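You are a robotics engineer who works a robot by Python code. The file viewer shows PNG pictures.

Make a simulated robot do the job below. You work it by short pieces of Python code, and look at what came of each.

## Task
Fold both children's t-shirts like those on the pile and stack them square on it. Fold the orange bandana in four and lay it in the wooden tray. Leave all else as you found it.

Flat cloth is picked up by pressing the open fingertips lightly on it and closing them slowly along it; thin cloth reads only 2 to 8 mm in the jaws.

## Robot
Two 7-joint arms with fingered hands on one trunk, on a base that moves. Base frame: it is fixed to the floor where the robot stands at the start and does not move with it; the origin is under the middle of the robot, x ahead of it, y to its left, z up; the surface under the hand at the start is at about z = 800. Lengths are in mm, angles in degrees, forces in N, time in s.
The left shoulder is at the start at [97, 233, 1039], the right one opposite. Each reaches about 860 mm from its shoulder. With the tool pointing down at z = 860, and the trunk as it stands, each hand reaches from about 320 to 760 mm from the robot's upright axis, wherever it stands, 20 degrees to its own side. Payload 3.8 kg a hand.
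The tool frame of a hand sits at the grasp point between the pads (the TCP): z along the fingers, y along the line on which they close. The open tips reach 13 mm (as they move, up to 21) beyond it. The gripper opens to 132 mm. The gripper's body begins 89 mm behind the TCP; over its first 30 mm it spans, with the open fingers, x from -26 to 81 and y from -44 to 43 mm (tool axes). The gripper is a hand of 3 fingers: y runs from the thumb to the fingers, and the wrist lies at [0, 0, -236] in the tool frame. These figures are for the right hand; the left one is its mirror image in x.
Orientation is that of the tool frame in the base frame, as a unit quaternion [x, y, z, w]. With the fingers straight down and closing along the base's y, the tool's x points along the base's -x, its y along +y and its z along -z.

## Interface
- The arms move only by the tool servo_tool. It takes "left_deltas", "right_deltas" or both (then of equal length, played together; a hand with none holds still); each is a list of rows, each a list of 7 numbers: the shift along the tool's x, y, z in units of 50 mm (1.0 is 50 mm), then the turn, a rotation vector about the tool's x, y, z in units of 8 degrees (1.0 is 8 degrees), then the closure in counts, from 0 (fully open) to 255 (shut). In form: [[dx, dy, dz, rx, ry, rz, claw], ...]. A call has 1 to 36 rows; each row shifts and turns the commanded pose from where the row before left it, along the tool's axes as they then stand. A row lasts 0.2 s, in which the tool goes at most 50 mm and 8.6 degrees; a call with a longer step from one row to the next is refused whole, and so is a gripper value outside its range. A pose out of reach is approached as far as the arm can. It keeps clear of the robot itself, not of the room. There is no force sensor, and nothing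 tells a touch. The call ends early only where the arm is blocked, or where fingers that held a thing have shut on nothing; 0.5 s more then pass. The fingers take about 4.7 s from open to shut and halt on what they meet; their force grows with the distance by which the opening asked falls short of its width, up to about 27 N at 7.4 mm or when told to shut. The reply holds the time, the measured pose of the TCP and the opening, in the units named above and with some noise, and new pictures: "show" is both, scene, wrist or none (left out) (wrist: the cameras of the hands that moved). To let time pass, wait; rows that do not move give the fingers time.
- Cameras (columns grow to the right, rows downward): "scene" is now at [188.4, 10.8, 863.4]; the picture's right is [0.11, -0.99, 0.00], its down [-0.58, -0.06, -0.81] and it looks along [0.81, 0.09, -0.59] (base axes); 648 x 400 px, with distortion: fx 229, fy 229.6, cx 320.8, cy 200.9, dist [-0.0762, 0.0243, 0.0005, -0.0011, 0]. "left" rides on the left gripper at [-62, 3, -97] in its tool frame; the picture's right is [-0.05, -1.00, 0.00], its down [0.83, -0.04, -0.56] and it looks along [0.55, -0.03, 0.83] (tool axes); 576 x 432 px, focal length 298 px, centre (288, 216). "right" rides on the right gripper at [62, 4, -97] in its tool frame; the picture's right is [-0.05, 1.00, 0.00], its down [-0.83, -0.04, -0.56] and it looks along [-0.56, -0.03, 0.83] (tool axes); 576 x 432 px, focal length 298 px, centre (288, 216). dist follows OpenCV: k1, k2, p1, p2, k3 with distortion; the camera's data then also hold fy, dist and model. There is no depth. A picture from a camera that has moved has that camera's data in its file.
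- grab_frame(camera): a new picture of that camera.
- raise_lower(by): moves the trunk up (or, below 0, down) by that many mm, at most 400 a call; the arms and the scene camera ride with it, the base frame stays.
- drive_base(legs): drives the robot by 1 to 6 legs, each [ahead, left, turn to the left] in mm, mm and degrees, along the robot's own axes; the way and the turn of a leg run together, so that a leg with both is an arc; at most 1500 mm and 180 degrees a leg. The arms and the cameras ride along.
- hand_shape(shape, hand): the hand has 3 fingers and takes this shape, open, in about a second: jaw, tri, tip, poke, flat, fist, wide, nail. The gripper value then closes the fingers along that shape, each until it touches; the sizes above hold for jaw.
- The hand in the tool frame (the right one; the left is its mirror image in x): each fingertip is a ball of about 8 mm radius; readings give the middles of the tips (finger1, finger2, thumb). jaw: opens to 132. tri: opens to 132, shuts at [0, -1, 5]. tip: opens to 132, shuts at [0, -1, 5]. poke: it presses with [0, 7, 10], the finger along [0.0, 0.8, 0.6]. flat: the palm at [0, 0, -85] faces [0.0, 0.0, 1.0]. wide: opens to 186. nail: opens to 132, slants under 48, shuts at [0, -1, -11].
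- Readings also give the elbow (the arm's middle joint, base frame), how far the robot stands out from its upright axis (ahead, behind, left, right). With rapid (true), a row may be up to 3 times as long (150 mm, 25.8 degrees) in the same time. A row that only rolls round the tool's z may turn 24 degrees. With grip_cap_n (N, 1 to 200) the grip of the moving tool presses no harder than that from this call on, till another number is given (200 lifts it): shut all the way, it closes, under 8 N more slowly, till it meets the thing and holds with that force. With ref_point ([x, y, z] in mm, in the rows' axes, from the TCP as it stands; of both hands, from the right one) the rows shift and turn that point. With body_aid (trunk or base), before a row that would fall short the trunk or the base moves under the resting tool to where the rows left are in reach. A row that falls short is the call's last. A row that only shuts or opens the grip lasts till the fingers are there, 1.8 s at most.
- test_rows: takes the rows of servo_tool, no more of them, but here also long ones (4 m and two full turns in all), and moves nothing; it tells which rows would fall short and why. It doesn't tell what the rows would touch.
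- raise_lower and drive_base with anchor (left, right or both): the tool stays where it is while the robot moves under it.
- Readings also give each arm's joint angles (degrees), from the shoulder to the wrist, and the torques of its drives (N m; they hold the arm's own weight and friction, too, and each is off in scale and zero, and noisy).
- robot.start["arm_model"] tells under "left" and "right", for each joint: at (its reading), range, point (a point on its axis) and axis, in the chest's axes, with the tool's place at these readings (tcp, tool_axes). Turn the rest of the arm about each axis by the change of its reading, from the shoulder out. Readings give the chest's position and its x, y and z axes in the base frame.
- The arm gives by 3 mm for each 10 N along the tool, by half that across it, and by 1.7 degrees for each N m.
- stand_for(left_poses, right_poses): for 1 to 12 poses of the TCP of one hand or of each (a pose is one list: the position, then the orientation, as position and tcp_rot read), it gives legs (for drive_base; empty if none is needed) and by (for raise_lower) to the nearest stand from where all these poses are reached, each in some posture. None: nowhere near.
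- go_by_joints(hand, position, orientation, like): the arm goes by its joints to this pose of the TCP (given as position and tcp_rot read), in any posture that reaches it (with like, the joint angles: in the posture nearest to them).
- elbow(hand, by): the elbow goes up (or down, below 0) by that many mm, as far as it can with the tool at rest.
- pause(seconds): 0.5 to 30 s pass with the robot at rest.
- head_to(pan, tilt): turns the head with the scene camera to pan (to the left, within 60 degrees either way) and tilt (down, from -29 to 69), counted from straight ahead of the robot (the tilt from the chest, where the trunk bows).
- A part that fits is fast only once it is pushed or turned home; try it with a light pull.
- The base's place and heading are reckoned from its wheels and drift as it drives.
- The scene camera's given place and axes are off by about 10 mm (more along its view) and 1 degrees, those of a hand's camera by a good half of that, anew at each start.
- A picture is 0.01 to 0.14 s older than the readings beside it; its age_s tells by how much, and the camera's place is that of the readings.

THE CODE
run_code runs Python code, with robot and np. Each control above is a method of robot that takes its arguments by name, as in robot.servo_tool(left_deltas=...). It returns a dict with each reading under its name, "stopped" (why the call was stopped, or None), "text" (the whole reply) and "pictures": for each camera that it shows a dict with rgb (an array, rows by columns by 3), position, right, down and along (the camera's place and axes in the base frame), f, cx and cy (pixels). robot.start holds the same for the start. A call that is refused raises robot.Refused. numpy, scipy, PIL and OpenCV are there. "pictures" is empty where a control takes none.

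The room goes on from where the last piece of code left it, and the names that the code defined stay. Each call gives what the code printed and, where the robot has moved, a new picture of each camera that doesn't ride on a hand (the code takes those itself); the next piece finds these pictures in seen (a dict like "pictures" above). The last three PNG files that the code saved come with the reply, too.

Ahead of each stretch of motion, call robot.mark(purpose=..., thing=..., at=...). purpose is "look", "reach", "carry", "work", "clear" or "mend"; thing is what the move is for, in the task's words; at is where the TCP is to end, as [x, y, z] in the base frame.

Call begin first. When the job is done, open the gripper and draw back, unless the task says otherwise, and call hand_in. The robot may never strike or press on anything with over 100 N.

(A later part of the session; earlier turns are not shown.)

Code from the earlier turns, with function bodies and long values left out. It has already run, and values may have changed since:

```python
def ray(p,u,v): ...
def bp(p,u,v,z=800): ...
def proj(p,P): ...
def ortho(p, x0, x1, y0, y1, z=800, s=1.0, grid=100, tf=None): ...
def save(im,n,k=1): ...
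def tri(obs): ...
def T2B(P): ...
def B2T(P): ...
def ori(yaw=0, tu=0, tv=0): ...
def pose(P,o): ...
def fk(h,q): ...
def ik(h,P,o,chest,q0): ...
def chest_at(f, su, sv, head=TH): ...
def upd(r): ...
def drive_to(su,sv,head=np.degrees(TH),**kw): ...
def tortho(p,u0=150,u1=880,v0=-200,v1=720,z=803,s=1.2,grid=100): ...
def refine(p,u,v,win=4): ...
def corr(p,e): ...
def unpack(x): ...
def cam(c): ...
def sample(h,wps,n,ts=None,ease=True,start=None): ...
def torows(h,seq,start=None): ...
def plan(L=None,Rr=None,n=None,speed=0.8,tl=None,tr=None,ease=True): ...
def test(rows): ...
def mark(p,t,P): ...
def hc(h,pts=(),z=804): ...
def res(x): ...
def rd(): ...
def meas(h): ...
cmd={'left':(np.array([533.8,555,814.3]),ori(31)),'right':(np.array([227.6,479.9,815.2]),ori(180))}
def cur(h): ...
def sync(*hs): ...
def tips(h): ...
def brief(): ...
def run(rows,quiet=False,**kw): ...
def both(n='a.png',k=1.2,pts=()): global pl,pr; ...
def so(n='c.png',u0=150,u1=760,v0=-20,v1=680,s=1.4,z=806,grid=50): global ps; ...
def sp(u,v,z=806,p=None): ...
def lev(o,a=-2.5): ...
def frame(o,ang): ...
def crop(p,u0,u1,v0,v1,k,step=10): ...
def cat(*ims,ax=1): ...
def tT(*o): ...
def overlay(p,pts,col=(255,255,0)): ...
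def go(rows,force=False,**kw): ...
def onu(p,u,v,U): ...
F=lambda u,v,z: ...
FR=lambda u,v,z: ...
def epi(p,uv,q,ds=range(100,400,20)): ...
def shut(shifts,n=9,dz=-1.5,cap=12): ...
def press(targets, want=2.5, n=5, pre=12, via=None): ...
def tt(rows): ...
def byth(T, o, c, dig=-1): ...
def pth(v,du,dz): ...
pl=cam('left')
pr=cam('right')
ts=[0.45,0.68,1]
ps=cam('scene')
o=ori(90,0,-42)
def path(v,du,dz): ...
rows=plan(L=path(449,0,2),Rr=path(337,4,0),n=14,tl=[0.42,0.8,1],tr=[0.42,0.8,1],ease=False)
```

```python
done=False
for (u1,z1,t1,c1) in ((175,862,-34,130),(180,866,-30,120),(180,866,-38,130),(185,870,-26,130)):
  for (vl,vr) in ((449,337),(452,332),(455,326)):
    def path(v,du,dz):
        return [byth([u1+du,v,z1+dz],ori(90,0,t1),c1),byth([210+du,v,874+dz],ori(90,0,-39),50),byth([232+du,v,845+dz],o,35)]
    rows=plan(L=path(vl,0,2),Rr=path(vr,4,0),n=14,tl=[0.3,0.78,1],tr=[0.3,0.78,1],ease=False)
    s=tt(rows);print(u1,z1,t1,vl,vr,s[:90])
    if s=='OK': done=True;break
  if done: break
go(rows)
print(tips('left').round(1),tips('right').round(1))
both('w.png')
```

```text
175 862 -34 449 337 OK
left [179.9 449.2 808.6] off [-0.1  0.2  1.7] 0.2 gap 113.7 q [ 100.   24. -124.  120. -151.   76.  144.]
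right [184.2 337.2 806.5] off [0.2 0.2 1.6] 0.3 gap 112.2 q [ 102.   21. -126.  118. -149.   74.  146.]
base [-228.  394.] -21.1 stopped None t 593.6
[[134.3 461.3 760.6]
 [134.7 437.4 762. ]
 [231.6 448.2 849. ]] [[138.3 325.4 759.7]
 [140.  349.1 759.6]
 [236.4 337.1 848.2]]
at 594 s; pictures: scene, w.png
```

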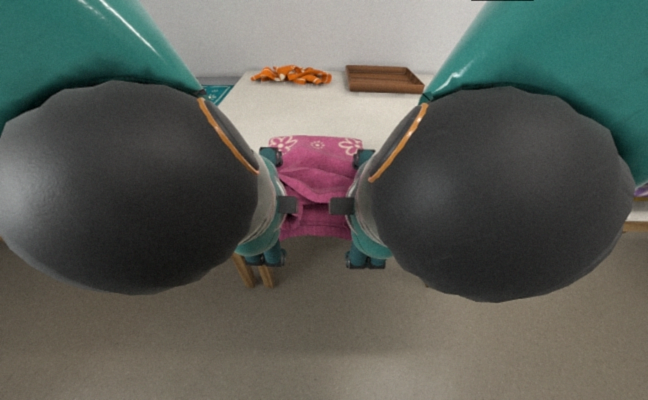

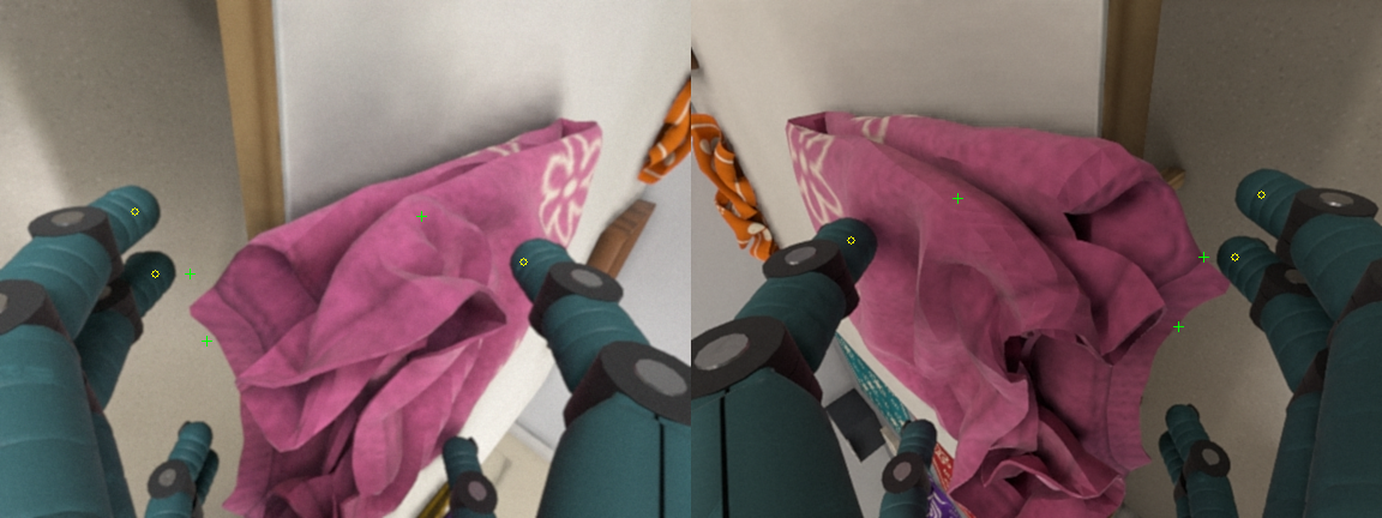

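```python
L=[byth([222,451,833],o,40),byth([188,450,828],o,58),byth([146,450,825],o,85)]
Rr=[byth([226,346,829],o,40),byth([192,344,825],o,58),byth([152,338,822],o,85)]
rows=plan(L=L,Rr=Rr,n=10,tl=[0.2,0.58,1],tr=[0.2,0.58,1],ease=False)
go(rows)
print(tips('left').round(1),tips('right').round(1))
both('w.png');ps=cam('scene');save(crop(ps,235,405,120,265,6),'b.png')
```

```text
left [103.7 450.3 795. ] off [0.  0.3 1.4] 0.2 gap 84.6 q [  94.   18. -125.  128. -154.   89.  152.]
right [110.2 338.8 792.7] off [0.5 0.8 2.1] 0.3 gap 88.5 q [  96.   15. -125.  125. -151.   88.  152.]
base [-228.  394.] -21.1 stopped None t 596.1
[[ 71.1 462.6 758.5]
 [ 71.3 438.2 759.2]
 [143.8 450.6 825.2]] [[ 75.6 326.1 753.7]
 [ 77.8 350.8 754.8]
 [150.8 339.2 824.1]]
at 597 s; pictures: scene, w.png, b.png
```

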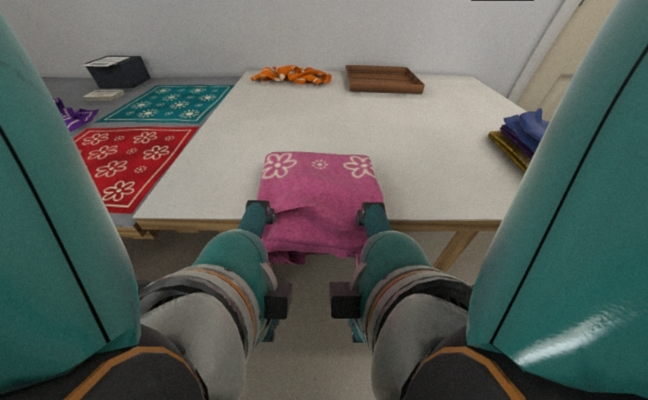

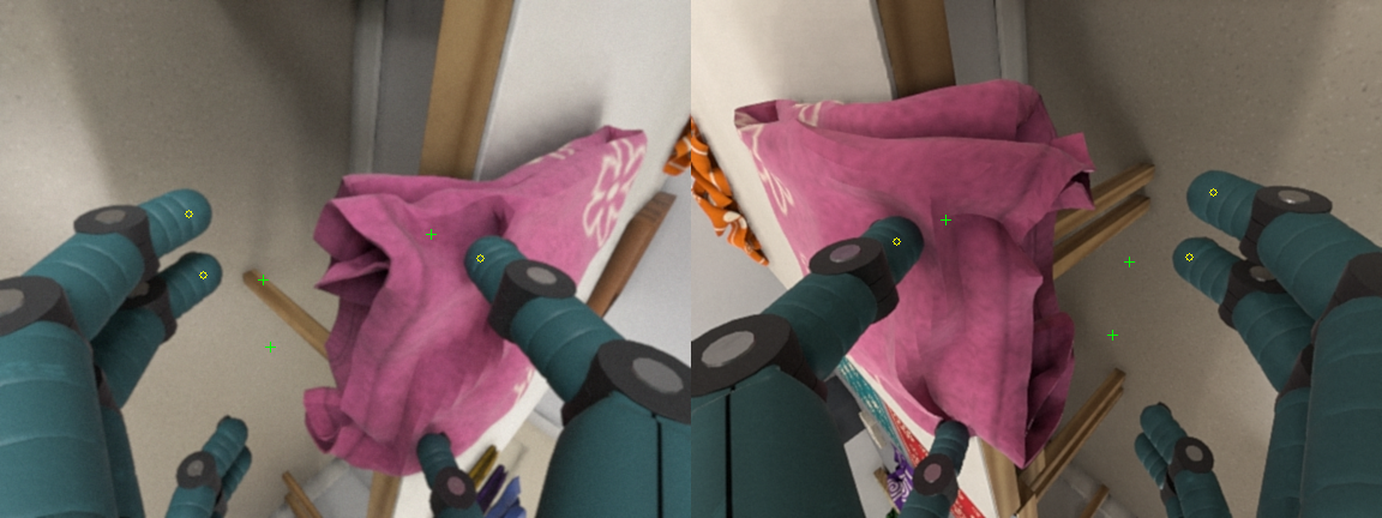

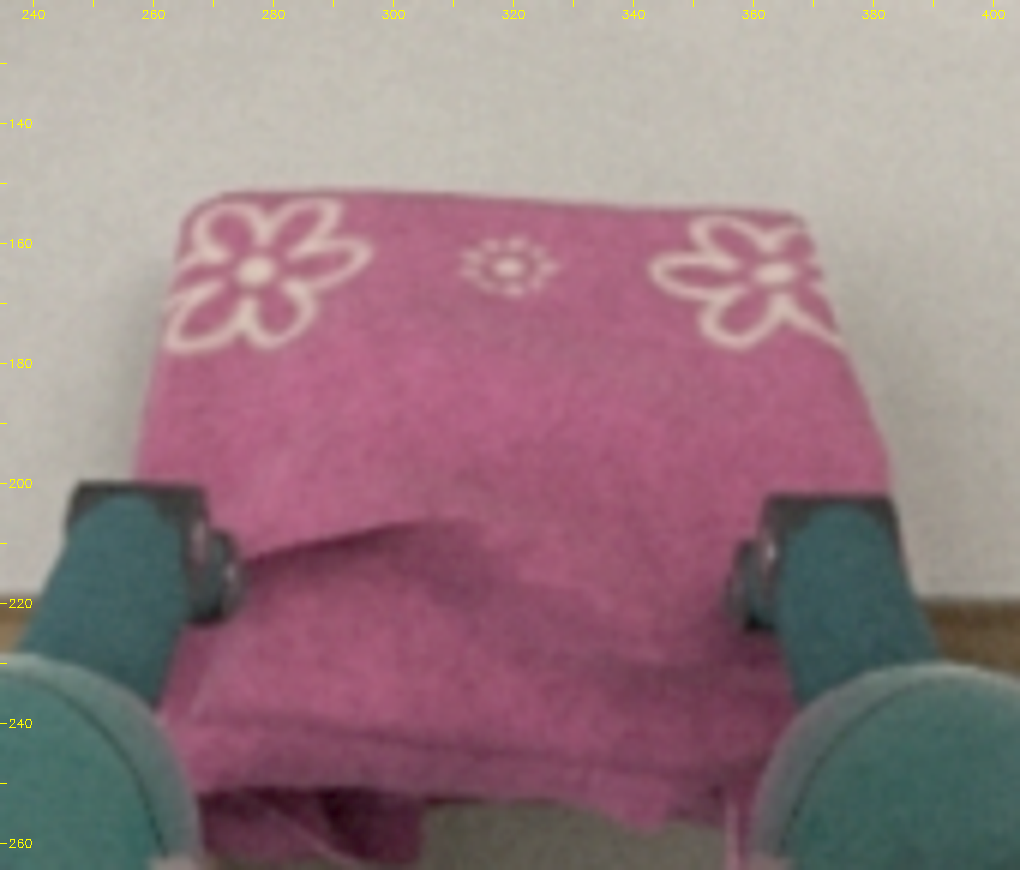

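```python
save(cat(crop(pl,230,430,120,410,3),crop(pr,170,370,50,400,3)),'a.png');save(crop(ps,250,390,200,290,7),'b.png')
print('fold',[sp(x,y,830)[:2] for x,y in((270,152),(320,152),(366,155))])
print(tT((pl,257,330),(pr,327,112)),tT((pl,265,233),(pr,318,275)),tT((pl,272,166),(pr,278,386)))
```

```text
fold [array([296.5, 473. ]), array([297.6, 388.4]), array([290.4, 311. ])]
(array([123.9, 315.3, 754. ]), [array([ 2.1, -0.1]), array([ 3.7, -0.1])]) (array([124.4, 412. , 759.9]), [array([ 0.6, -0. ]), array([ 0.6, -0. ])]) (array([110.9, 470.2, 798.1]), [array([30.7,  3.7]), array([18.6,  0.5])])
at 597 s; pictures: a.png, b.png
```

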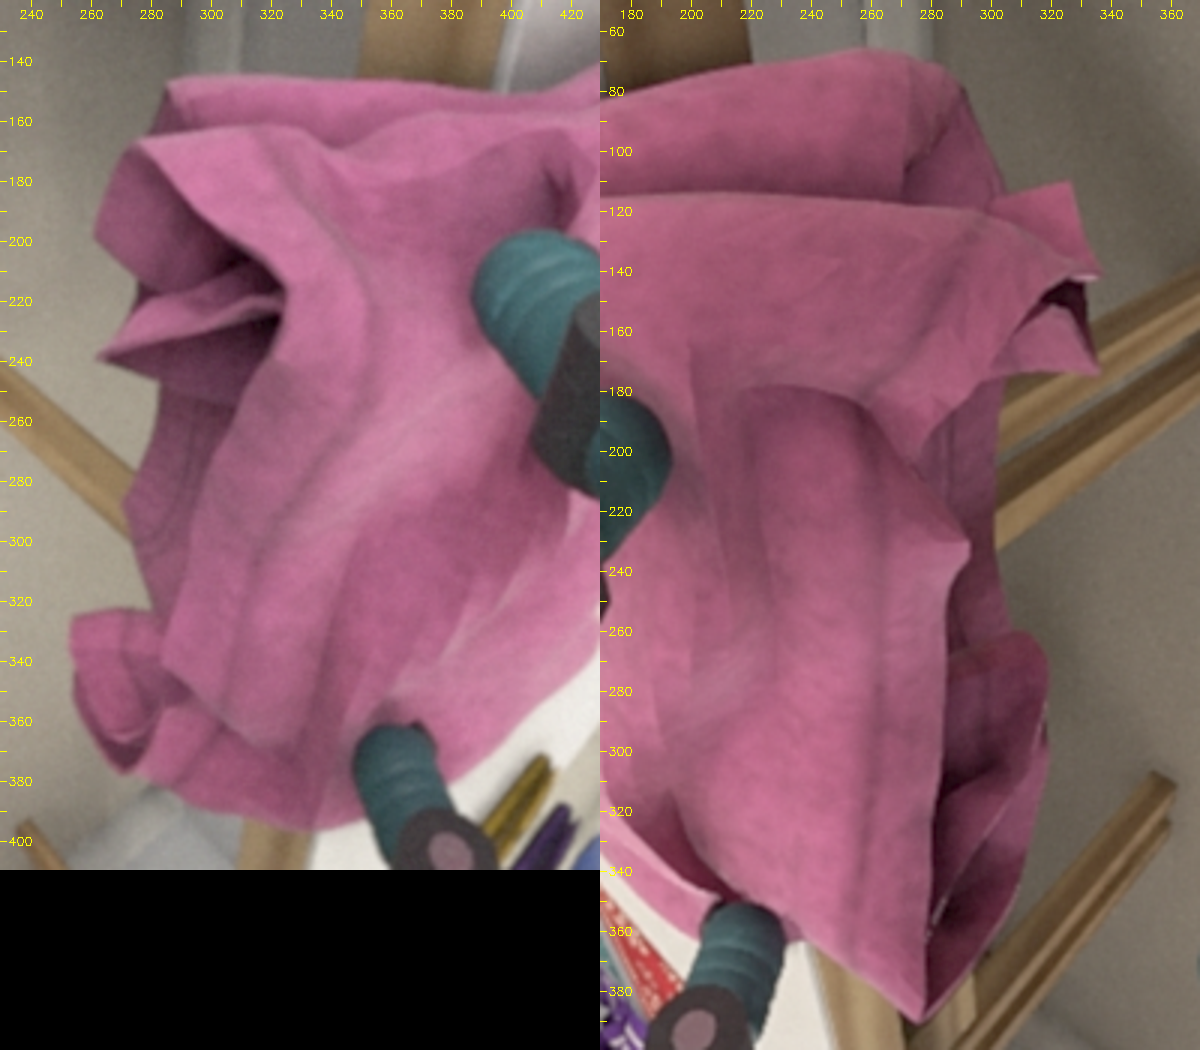

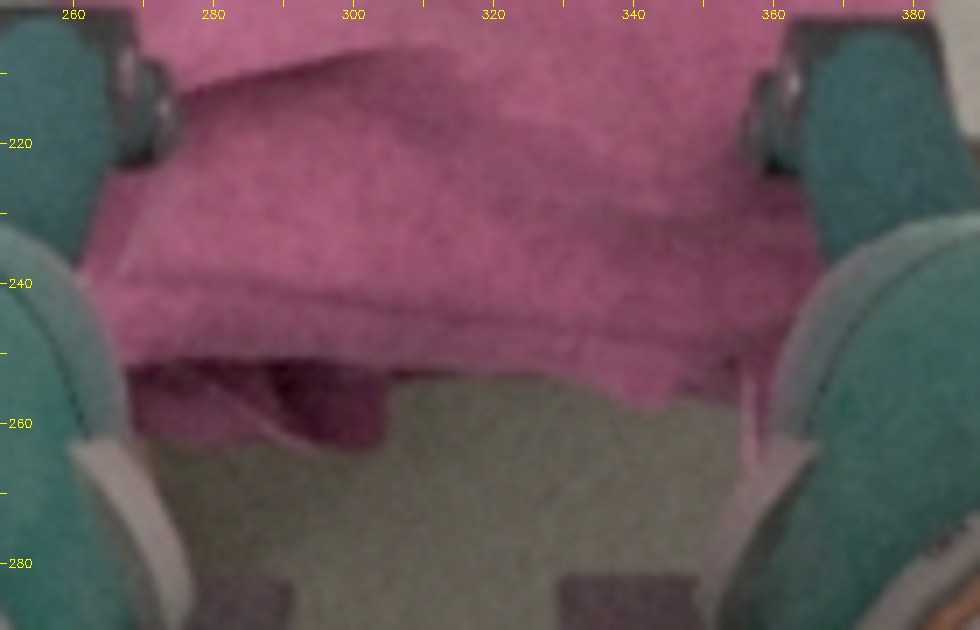

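```python
def onv(p,x,y,V):
    o_=B2T(p['position']);d=B2T(ray(p,x,y));return np.round(o_+d*(V-o_[1])/d[1],1)
print(onv(pl,271,290,335),onv(pl,283,255,385),onv(pr,305,260,445),onv(pr,301,215,392))
print('corners',onv(pl,285,148,475),onv(pr,288,76,303))
print(B2T(pl['position']),B2T(pr['position']))
```

```text
[145.1 335.  742.2] [140.9 385.  758.2] [163.4 445.  727. ] [156.5 392.  738.6]
corners [111.6 475.  787. ] [152.4 303.  750.7]
[ 36.3 516.7 868.6] [ 44.  279.7 866.5]
at 597 s; pictures: none, as the robot has not moved
```

```python
sync()
o=ori(90,0,-48)
mark('mend','pink t-shirt',[175,450,785])
def path(v,du,dz):
    return [byth([160+du,v,842+dz],ori(90,0,-42),75),byth([180+du,v,838+dz],ori(90,0,-45),65),byth([182+du,v,817+dz],ori(90,0,-46),65),byth([220+du,v,817+dz],o,65)]
ts=[0.2,0.38,0.6,1]
rows=plan(L=path(450,0,3),Rr=path(338,5,-1),n=13,tl=ts,tr=ts,ease=False)
go(rows)
print(tips('left').round(1),tips('right').round(1))
both('w.png')
```

```text
left [177.7 450.  779.9] off [-0.  -0.  -0.6] 0.1 gap 98.4 q [  94.   19. -128.  116. -159.   82.  148.]
right [182.3 337.  777.1] off [-0.4 -1.   0.6] 0.4 gap 99.0 q [  95.   16. -129.  114. -157.   81.  150.]
base [-228.  394.] -21.1 stopped None t 600.5
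[[144.4 461.8 734.4]
 [143.9 438.5 732.9]
 [220.9 449.6 821.7]] [[148.5 324.8 730.8]
 [148.7 348.8 730.4]
 [223.9 337.  817.9]]
at 601 s; pictures: scene, w.png
```

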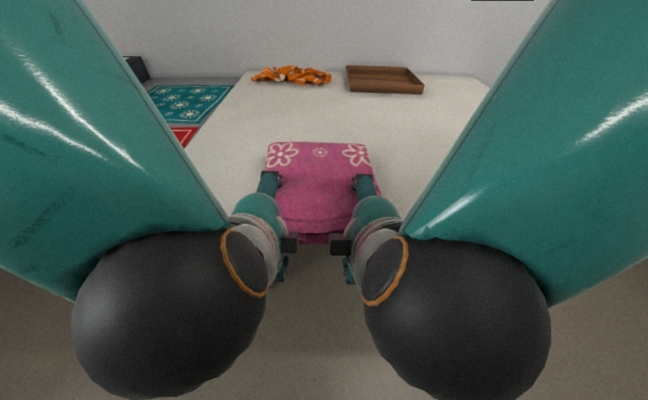

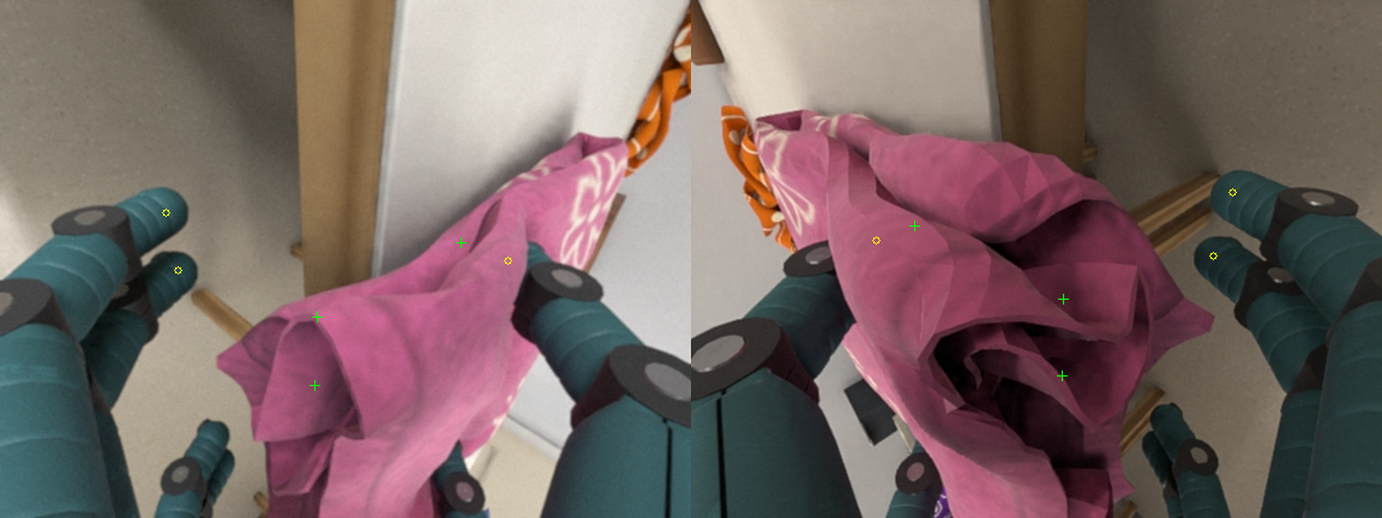

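```python
print(onv(pl,181,300,443),onv(pr,436,265,340))
o=ori(90,0,-50)
mark('reach','pink t-shirt',[158,450,814])
def path(v,du,dz):
    w=[byth([153+du,v,762+dz],o,105,1),byth([153+du,v,786+dz],o,160,1),byth([151+du,v,798+dz],o,205,1),byth([148+du,v,800+dz],o,228,1)]
    return w+[(w[-1][0]+[-2,0,1],o,255)]
ts=[0.22,0.5,0.73,0.86,1]
rows=plan(L=path(449,0,3),Rr=path(336,5,0),n=20,tl=ts,tr=ts,ease=False)
go(rows,grip_cap_n=18)
mark('carry','pink t-shirt',[165,449,860])
go(plan(L=[(cmd['left'][0]+[8,0,42],ori(90,0,-46))],Rr=[(cmd['right'][0]+[8,0,42],ori(90,0,-46))],n=4))
both('w.png')
```

```text
[129.6 443.  782.9] [130.8 340.  769.6]
left [152.5 448.7 818.6] off [ 0.3 -0.3 -0.5] 0.2 gap 11.7 q [  96.   19. -126.  125. -157.   91.  150.]
right [157.2 335.8 815.8] off [ 0.  -0.2 -0.3] 0.3 gap 10.2 q [  98.   17. -127.  123. -156.   89.  152.]
base [-228.  394.] -21.1 stopped None t 606.2
left [160.7 449.  860.9] off [ 0.6 -0.  -0.2] 0.3 gap 11.4 q [ 104.   25. -121.  130. -149.   85.  146.]
right [164.6 335.8 857.8] off [-0.5 -0.2 -0.3] 0.3 gap 9.9 q [ 105.   23. -123.  128. -149.   83.  148.]
base [-228.  394.] -21.1 stopped None t 607.8
at 608 s; pictures: scene, w.png
```

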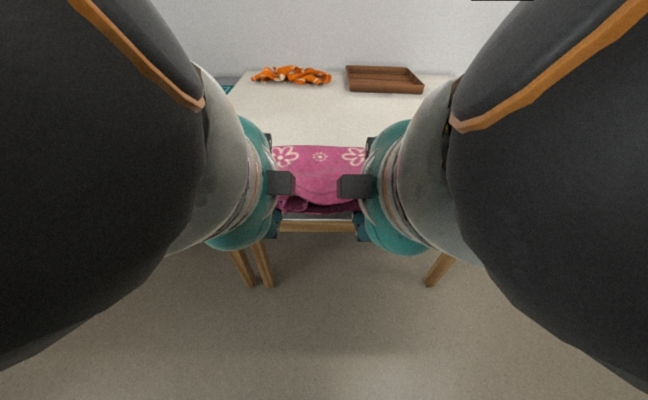

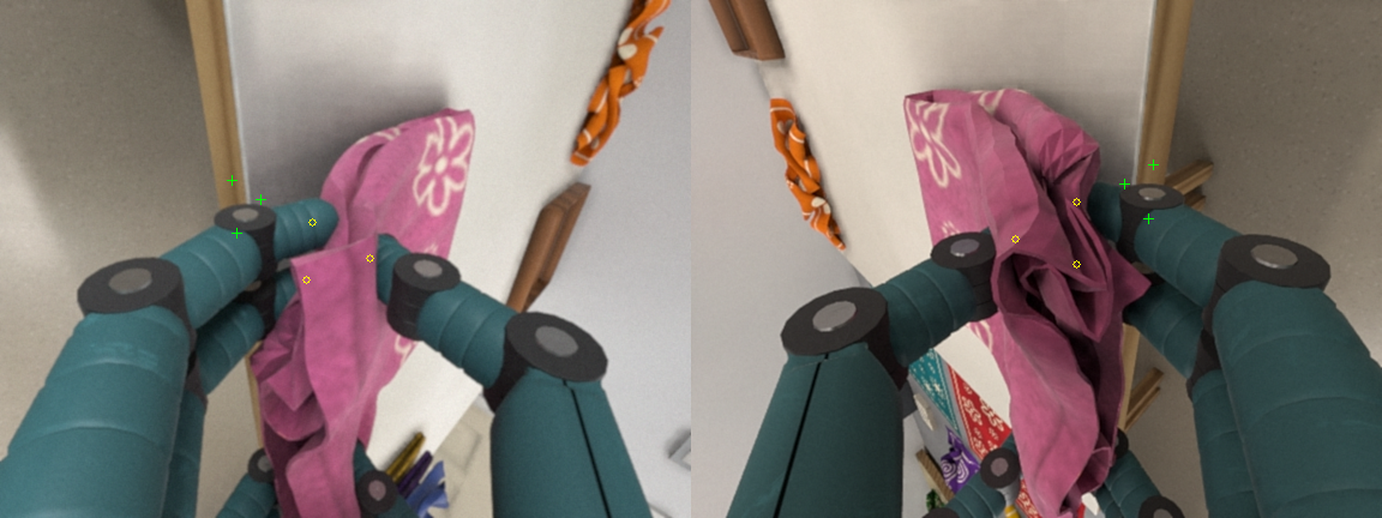

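```python
mark('carry','pink t-shirt',[230,451,1075])
for a,b in (((215,912,-36),(270,1000,-22)),((235,905,-33),(290,990,-20))):
    L=[([a[0],450,a[1]],ori(90,0,a[2])),([b[0],451,b[1]],ori(90,0,b[2])),([240,452,1075],ori(90,0,-14))]
    Rr=[([a[0]+5,335,a[1]-3],ori(90,0,a[2])),([b[0]+5,334,b[1]-3],ori(90,0,b[2])),([245,333,1072],ori(90,0,-14))]
    rows=plan(L=L,Rr=Rr,speed=0.6);s=tt(rows);print(s)
    if s=='OK': break
go(rows)
both('w.png')
```

```text
OK
left [ 242.7  451.4 1073.9] off [ 2.7 -0.6 -1.1] 0.4 gap 11.1 q [ 128.   48. -106.  102.  -72.   66.   72.]
right [ 247.1  332.3 1070.9] off [ 2.1 -0.7 -1.1] 0.3 gap 9.3 q [ 128.   46. -107.  100.  -70.   64.   72.]
base [-227.  394.] -21.1 stopped None t 611.4
at 612 s; pictures: scene, w.png
```

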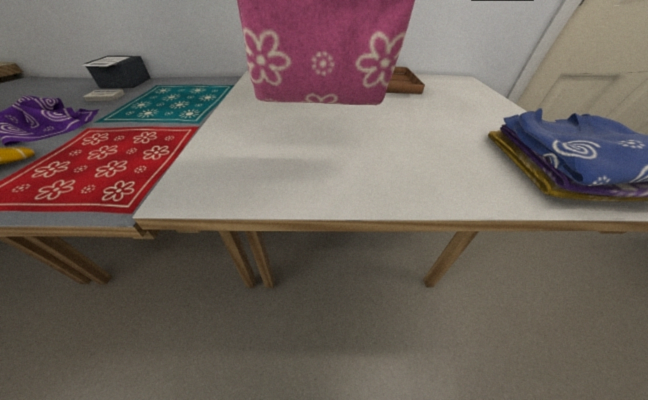

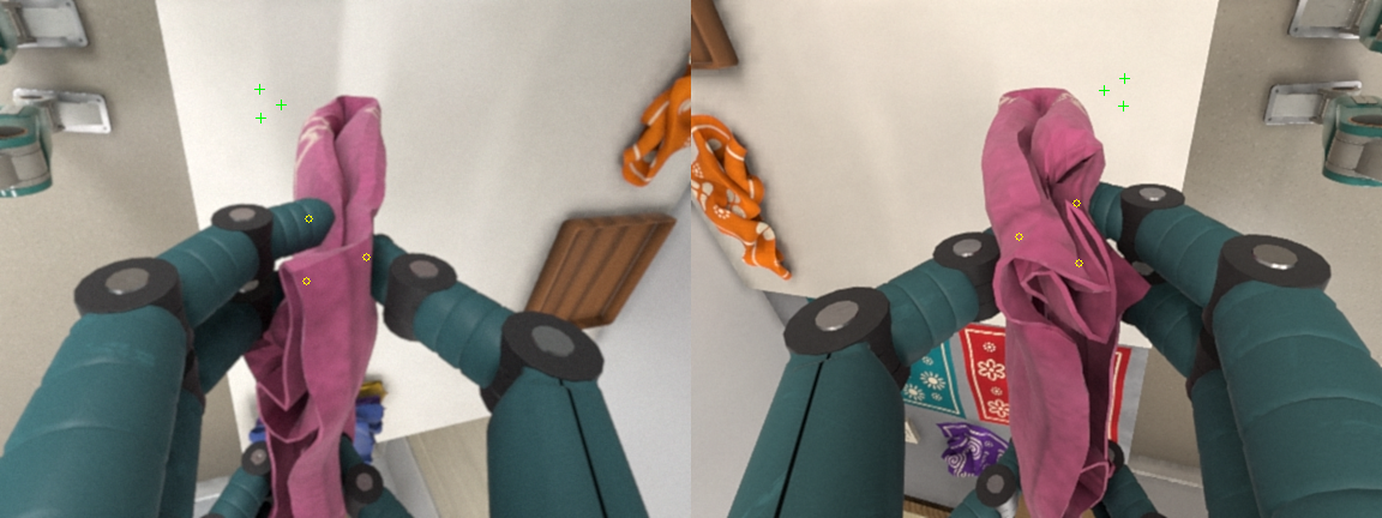

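```python
ps=cam('scene');pl=cam('left');pr=cam('right')
print(tT((ps,258,100),(pl,287,81)),tT((ps,382,103),(pr,290,75)))
sync()
mark('carry','pink t-shirt',[215,-2,1070])
go(plan(L=[([58,452,1070],ori(90,0,0))],Rr=[([63,333,1067],ori(90,0,0))],speed=0.6),quiet=True)
drive_to(-62,-64);sync();brief()
ps=cam('scene');both('w.png')
a=tortho(pl,150,460,-200,70,z=865,s=2.2,grid=20)
b=tortho(pr,150,460,-200,70,z=865,s=2.2,grid=20)
save(cat(a,b),'a.png')
```

```text
(array([282.8, 476.2, 922.5]), [array([-0.8,  0.3]), array([0.5, 1.5])]) (array([285.6, 307.3, 922. ]), [array([-3.1, -1.4]), array([ 2.3, -6.4])])
left [ 221.6   -2.4 1072.5] off [0. 0. 0.] 0.0 gap 11.1 q [ 132.   54. -100.  127.  -58.   66.   87.]
right [ 226.8 -120.4 1068.4] off [0. 0. 0.] 0.0 gap 9.0 q [ 134.   52. -102.  125.  -58.   64.   86.]
base [-68. -66.] -20.7 stopped None t 620.1
at 620 s; pictures: scene, w.png, a.png
```

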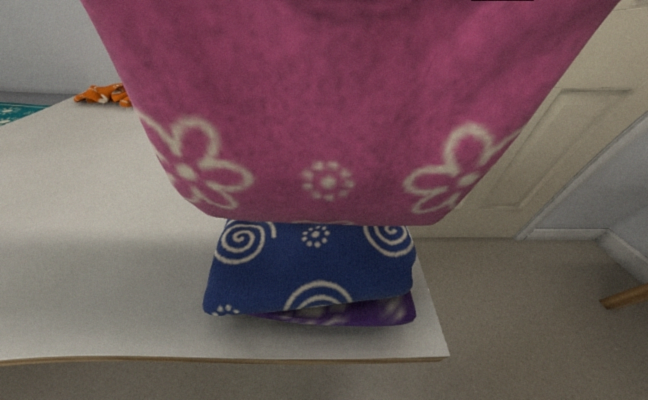

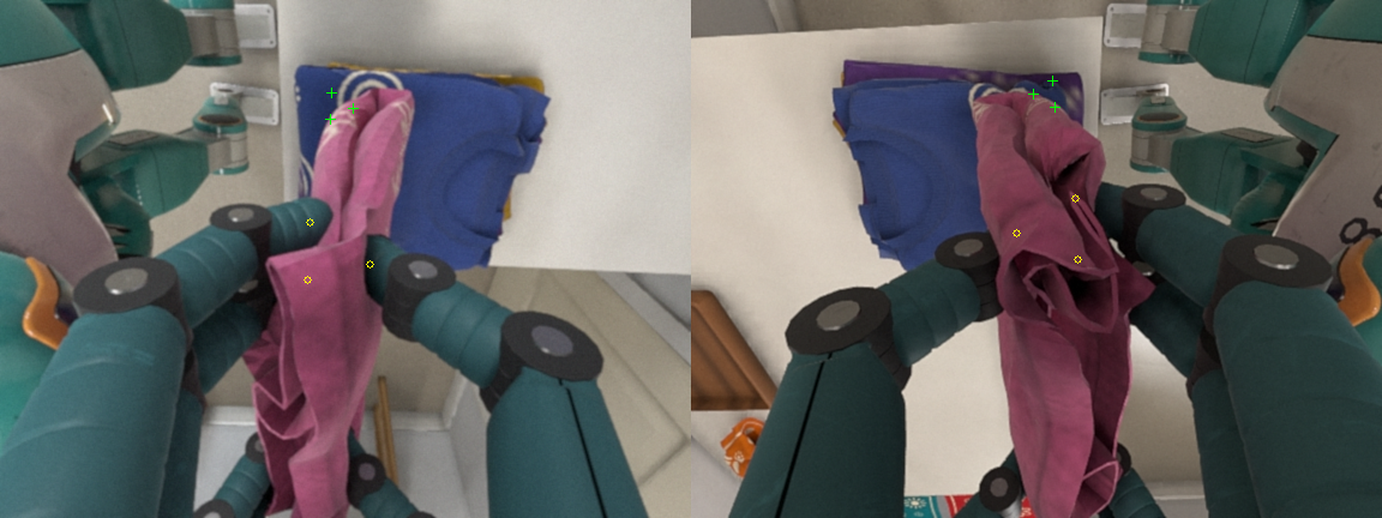

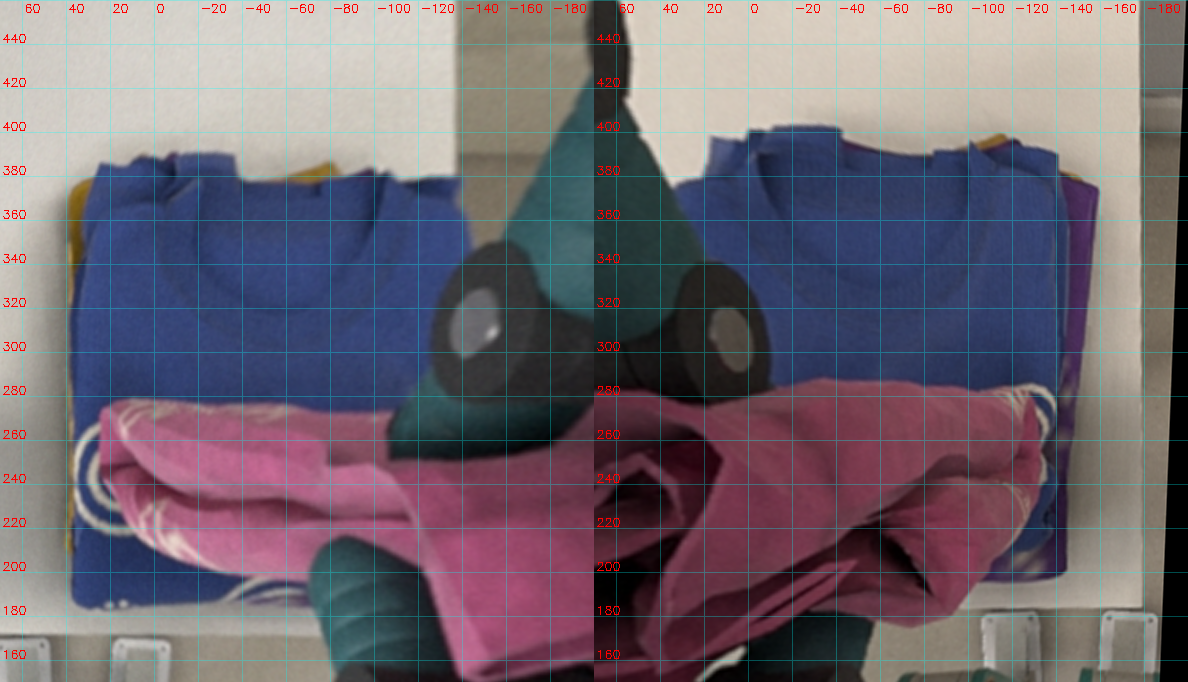

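```python
brief()
mark('carry','pink t-shirt',[332,2,900])
for u0 in (176,184,192):
    def pth(v,du,dz):
        return [([u0+du,v+4,1052+dz],ori(90,0,6)),([u0+6+du,v+4,1012+dz],ori(90,0,9)),([250+du,v+4,972+dz],ori(90,0,21)),([308+du,v+3,927+dz],ori(90,0,31)),([330+du,v+2,901+dz],ori(90,0,35))]
    rows=plan(L=pth(-2,0,0),Rr=pth(-120,4,-3),speed=0.55);s=tt(rows);print(u0,s)
    if s=='OK':break
go(rows)
both('w.png');so(u0=130,u1=480,v0=-220,v1=100,s=2.4,z=885,grid=20)
```

```text
left [ 221.6   -2.4 1072.5] off [0. 0. 0.] 0.0 gap 11.1 q [ 132.   54. -100.  127.  -58.   66.   87.]
right [ 226.8 -120.4 1068.4] off [0. 0. 0.] 0.0 gap 9.0 q [ 134.   52. -102.  125.  -58.   64.   86.]
base [-68. -66.] -20.7 stopped None t 620.1
176 OK
left [329.1   0.9 903.8] off [-0.9  0.9  2.8] 0.8 gap 10.8 q [  98.   30. -103.   69.  -46.   87.   47.]
right [ 333.9 -116.8  904.8] off [-0.1  1.2  6.8] 0.6 gap 9.0 q [  98.   28. -104.   66.  -45.   88.   46.]
base [-68. -66.] -20.7 stopped None t 624.4
at 625 s; pictures: scene, w.png, c.png
```

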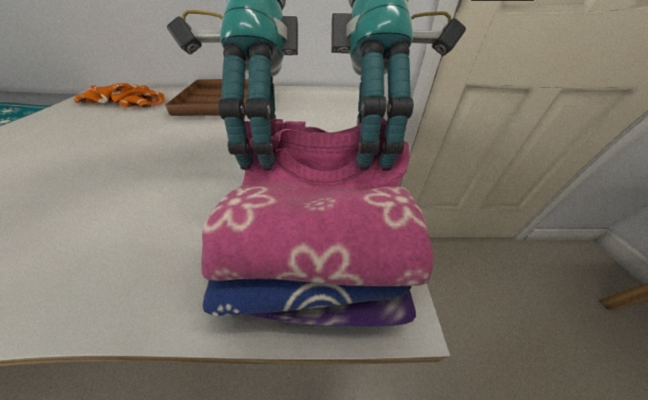

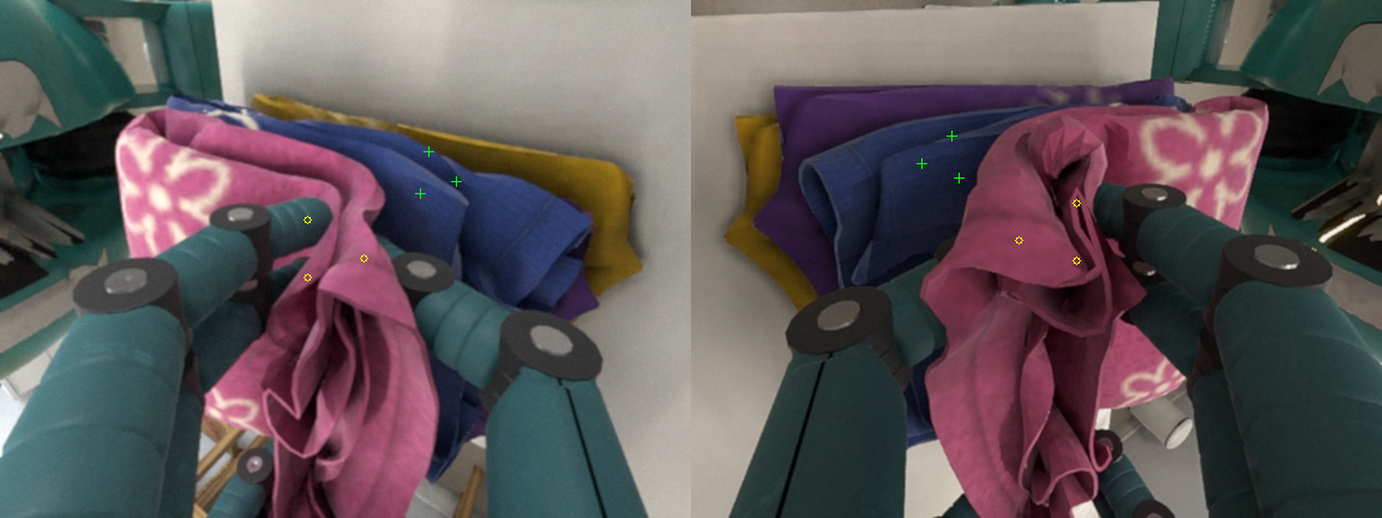

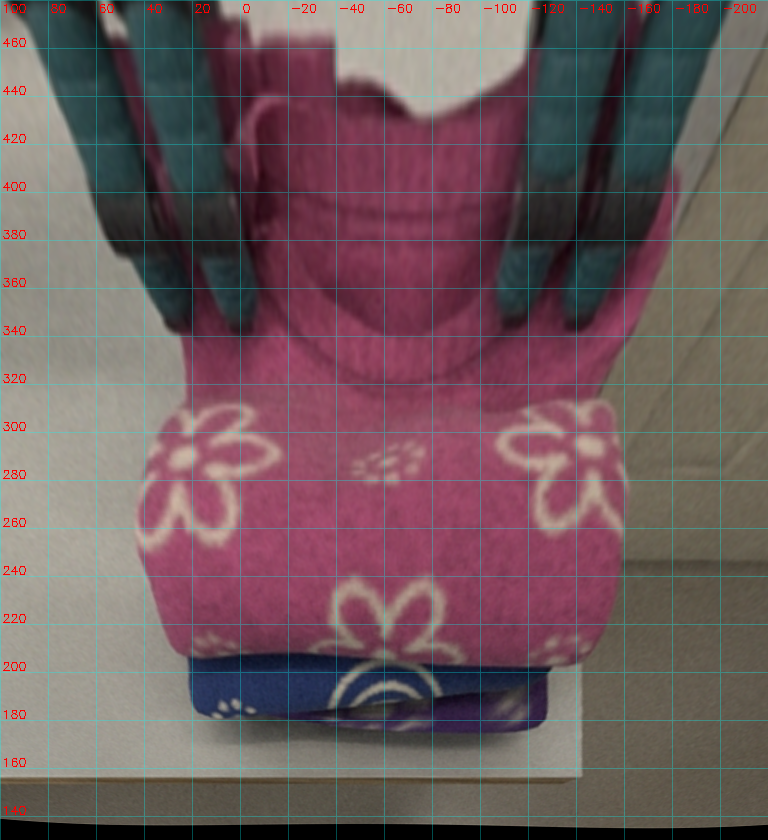

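```python
sync()
mark('clear','pink t-shirt',[420,1,940])
def pth(v,du,dz):
    return [([328+du,v,909+dz],ori(90,0,35),195),([372+du,v,908+dz],ori(90,0,31),193),([418+du,v,905+dz],ori(90,0,21),190),([420+du,v,940+dz],ori(90,0,14),188)]
ts=[0.3,0.55,0.82,1]
rows=plan(L=pth(1,0,2),Rr=pth(-117,4,0),n=15,tl=ts,tr=ts,ease=False)
go(rows)
both('w.png');so(u0=130,u1=480,v0=-220,v1=100,s=2.4,z=892,grid=20)
```

```text
left [420.6   1.2 941.5] off [ 0.6  0.2 -0.5] 0.3 gap 33.6 q [ 106.   32. -105.   67.  -54.   79.   46.]
right [ 425.  -116.4  940.5] off [1.  0.6 0.5] 0.3 gap 33.3 q [ 107.   29. -106.   65.  -53.   79.   46.]
base [-68. -66.] -20.7 stopped None t 628.6
at 629 s; pictures: scene, w.png, c.png
```

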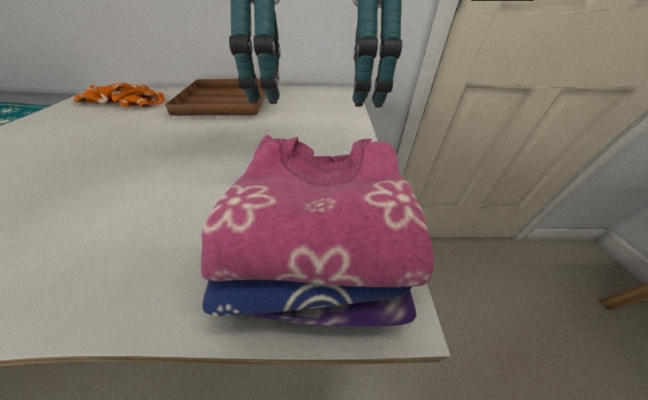

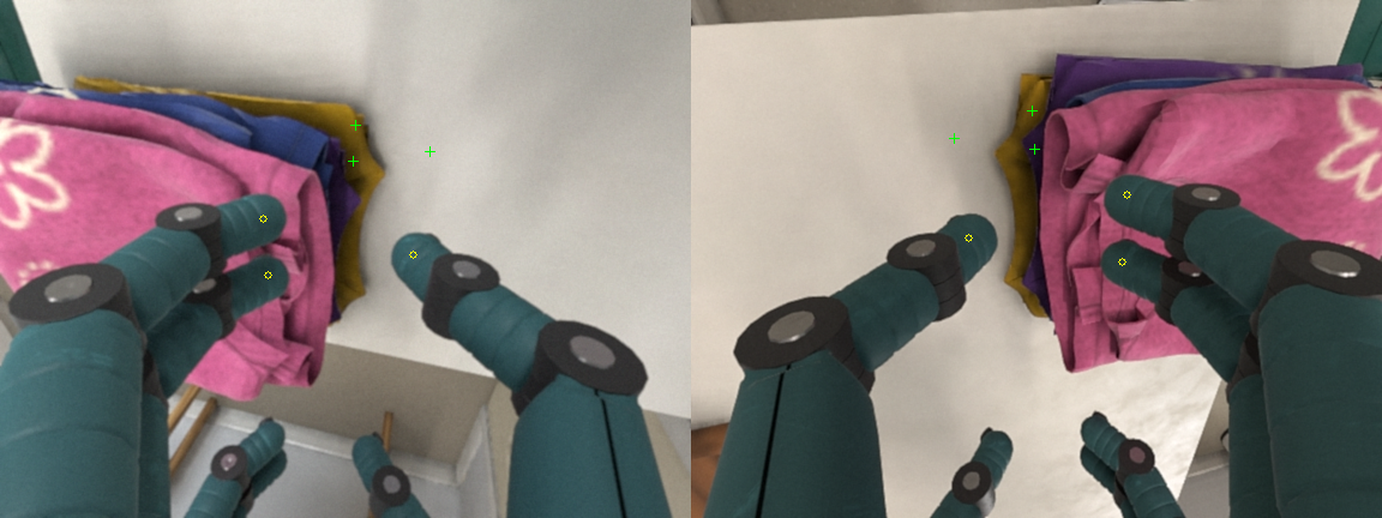

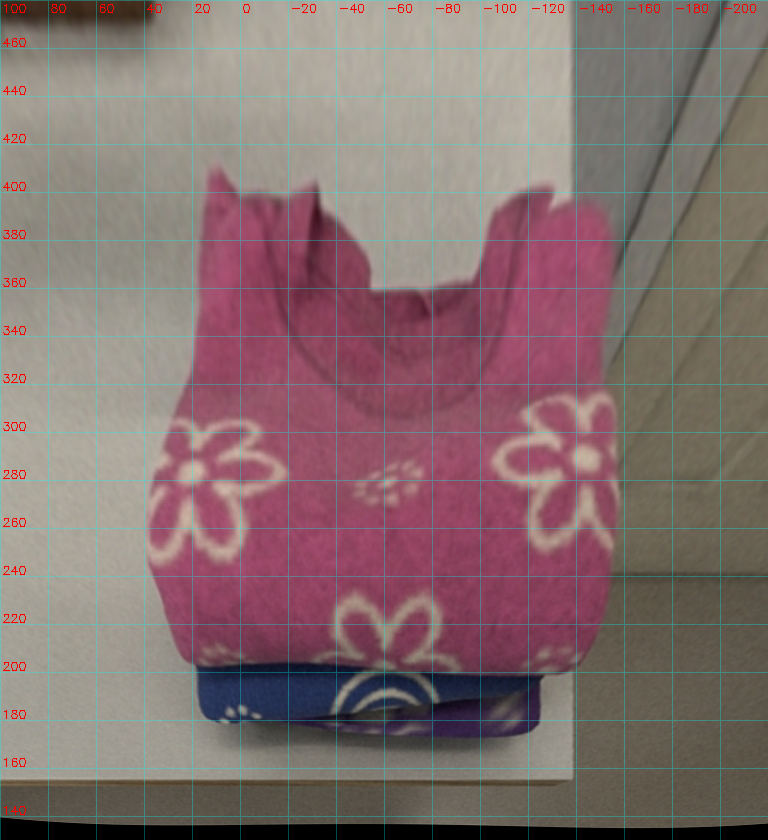

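```python
save(cat(crop(pl,0,330,50,350,3),crop(pr,240,576,40,330,3)),'a.png')
print('flowerL',tT((ps,236,201),(pl,3,148)),'flowerR',tT((ps,404,199),(pr,572,120)))
print('hem L',tT((pl,262,143),(pr,317,309)),'hem R',tT((pl,258,322),(pr,300,93)))
print('shoulder R',tT((ps,389,143),(pl,213,333)))
```

```text
flowerL (array([254. ,   1.6, 921.2]), [array([ 2.6, -0.5]), array([-3. , -3.3])]) flowerR (array([ 265.2, -127.5,  914.3]), [array([-5.5, -0.9]), array([ 7.6, -8.1])])
hem L (array([398.5,  12.5, 892.7]), [array([3.9, 0.1]), array([2.7, 0.1])]) hem R (array([ 400.3, -143.5,  886.6]), [array([10.2,  0.4]), array([17.1,  0.2])])
shoulder R (array([ 361.7, -141.9,  909.2]), [array([-0. ,  0.1]), array([-0. ,  0.1])])
at 629 s; pictures: a.png
```

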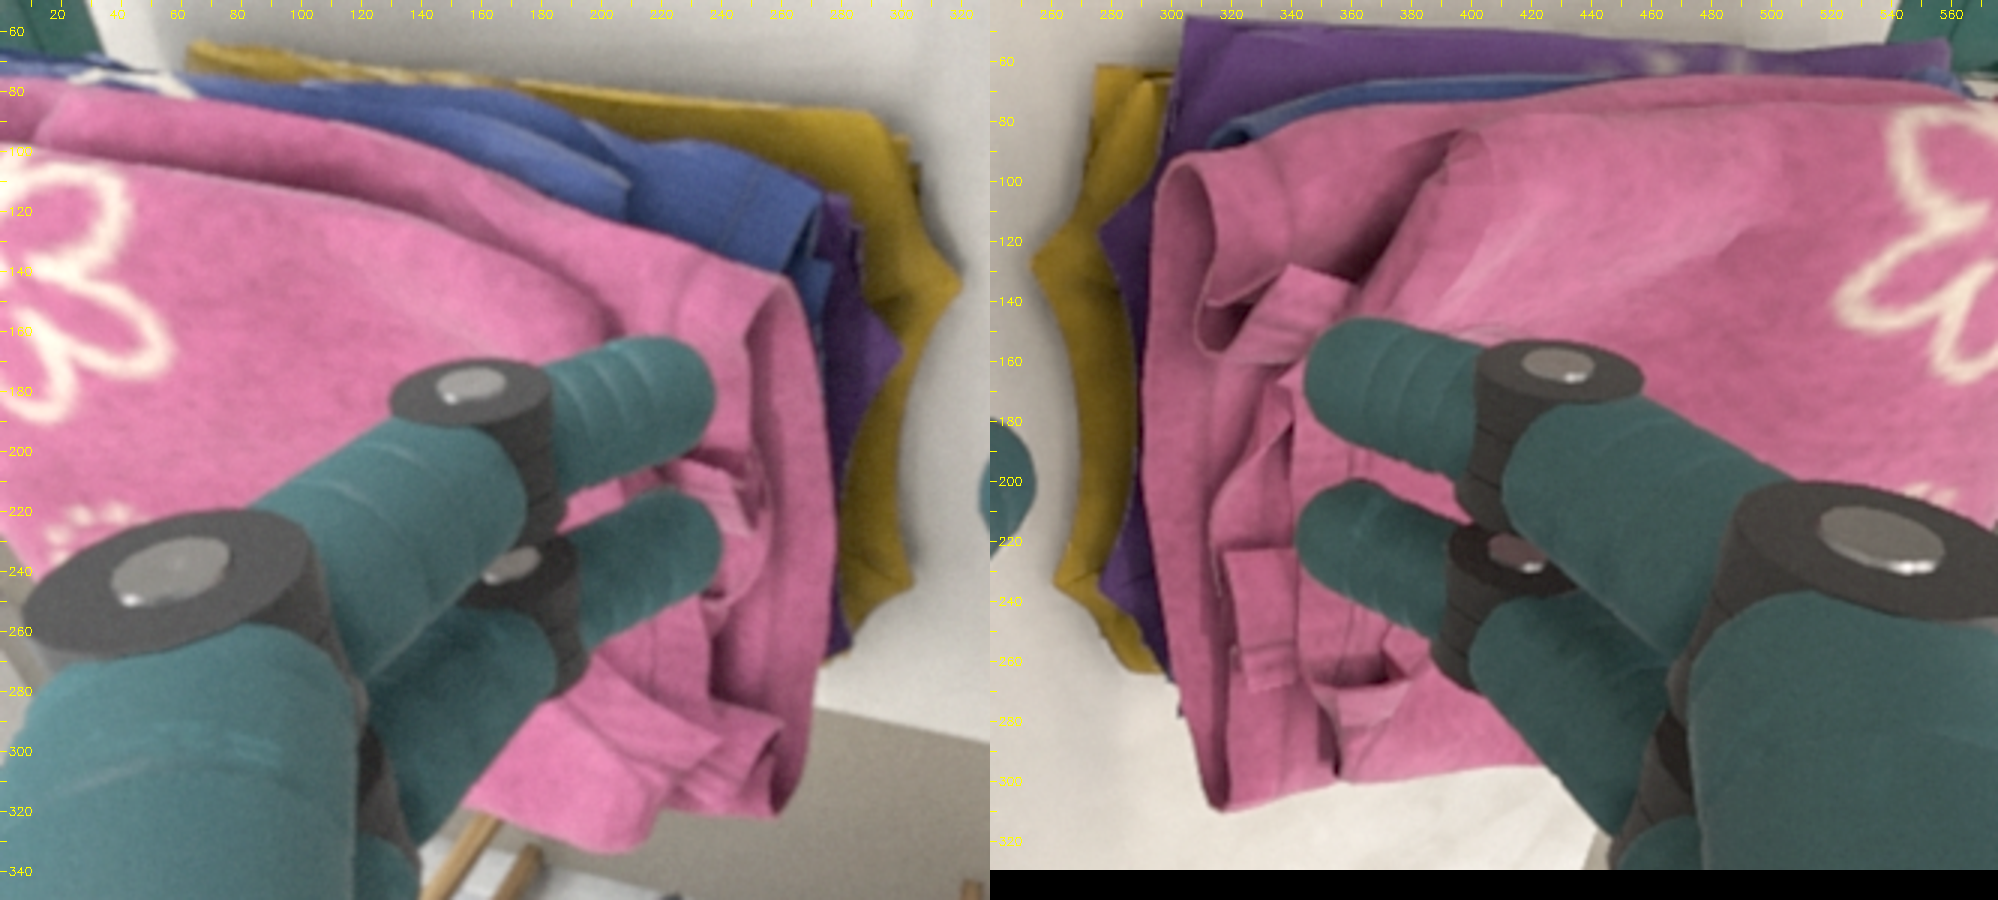

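```python
mark('work','pink t-shirt',[290,0,890])
def pth(v,du,dz):
    return [([350+du,v,955+dz],ori(90,0,6),140),([290+du,v,945+dz],lev(ori(90),-1),105),([288+du,v,889+dz],lev(ori(90),-1),105)]
rows=plan(L=pth(0,-2,2),Rr=pth(-119,4,-1),n=12,tl=[0.3,0.65,1],tr=[0.3,0.65,1],ease=False)
go(rows)
both('w.png')
```

```text
left [286.5  -0.3 892.6] off [ 0.5 -0.3  1.6] 0.5 gap 76.5 q [ 114.   40. -115.  115.  -79.   50.   87.]
right [ 293.1 -118.4  889.6] off [1.1 0.6 1.6] 0.2 gap 76.8 q [ 116.   37. -117.  112.  -77.   48.   86.]
base [-68. -66.] -20.7 stopped None t 631.4
at 632 s; pictures: scene, w.png
```

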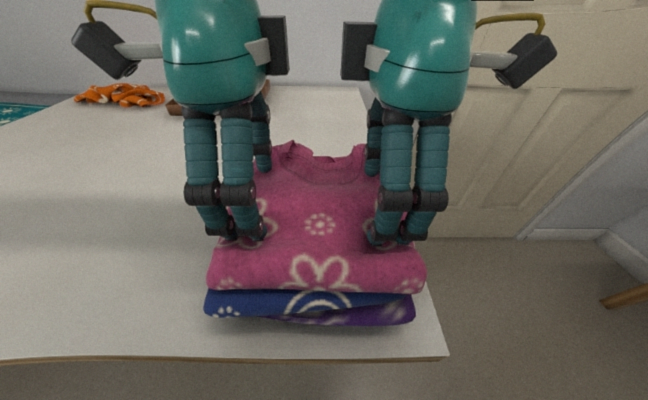

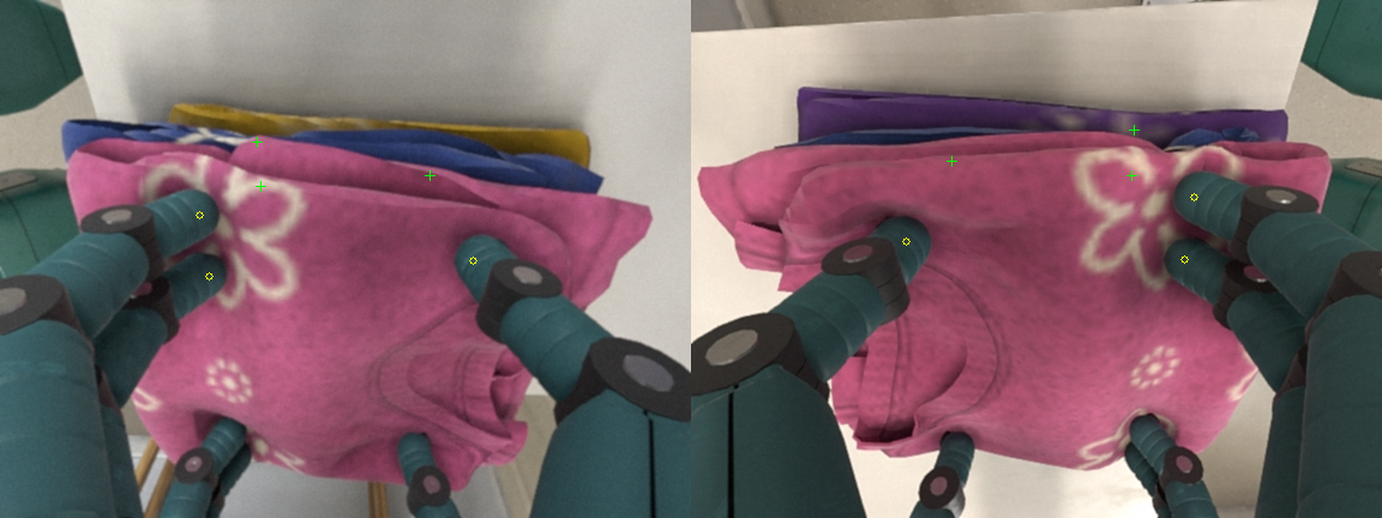

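```python
mark('clear','pink t-shirt',[620,20,975])
L=[([287,0,945],None,110),([430,15,990],ori(50,0,-12),150),([620,20,975],ori(0,0,-33),185)]
Rr=[([293,-118,942],None,110),([430,-135,990],ori(130,0,-12),150),([620,-145,975],ori(180,0,-33),185)]
go(plan(L=L,Rr=Rr,speed=1.1),quiet=True)
ps=cam('scene');stack_pic=ps
a=tortho(ps,130,480,-220,100,z=892,s=2,grid=20)
save(cat(a,ps['rgb']),'c.png')
mark('reach','orange bandana',[685,565,975])
drive_to(-8,480);sync();brief()
both('w.png');ps=cam('scene')
```

```text
left [676.2 559.4 975.4] off [0. 0. 0.] 0.0 gap 34.8 q [ 107.   32. -108.   64.  -92.   48.  -28.]
right [677.  394.3 976.2] off [0. 0. 0.] 0.0 gap 36.0 q [ 107.   32. -109.   64.  -91.   48.  -29.]
base [ -9. 478.] -20.8 stopped None t 641.0
at 641 s; pictures: scene, c.png, w.png
```

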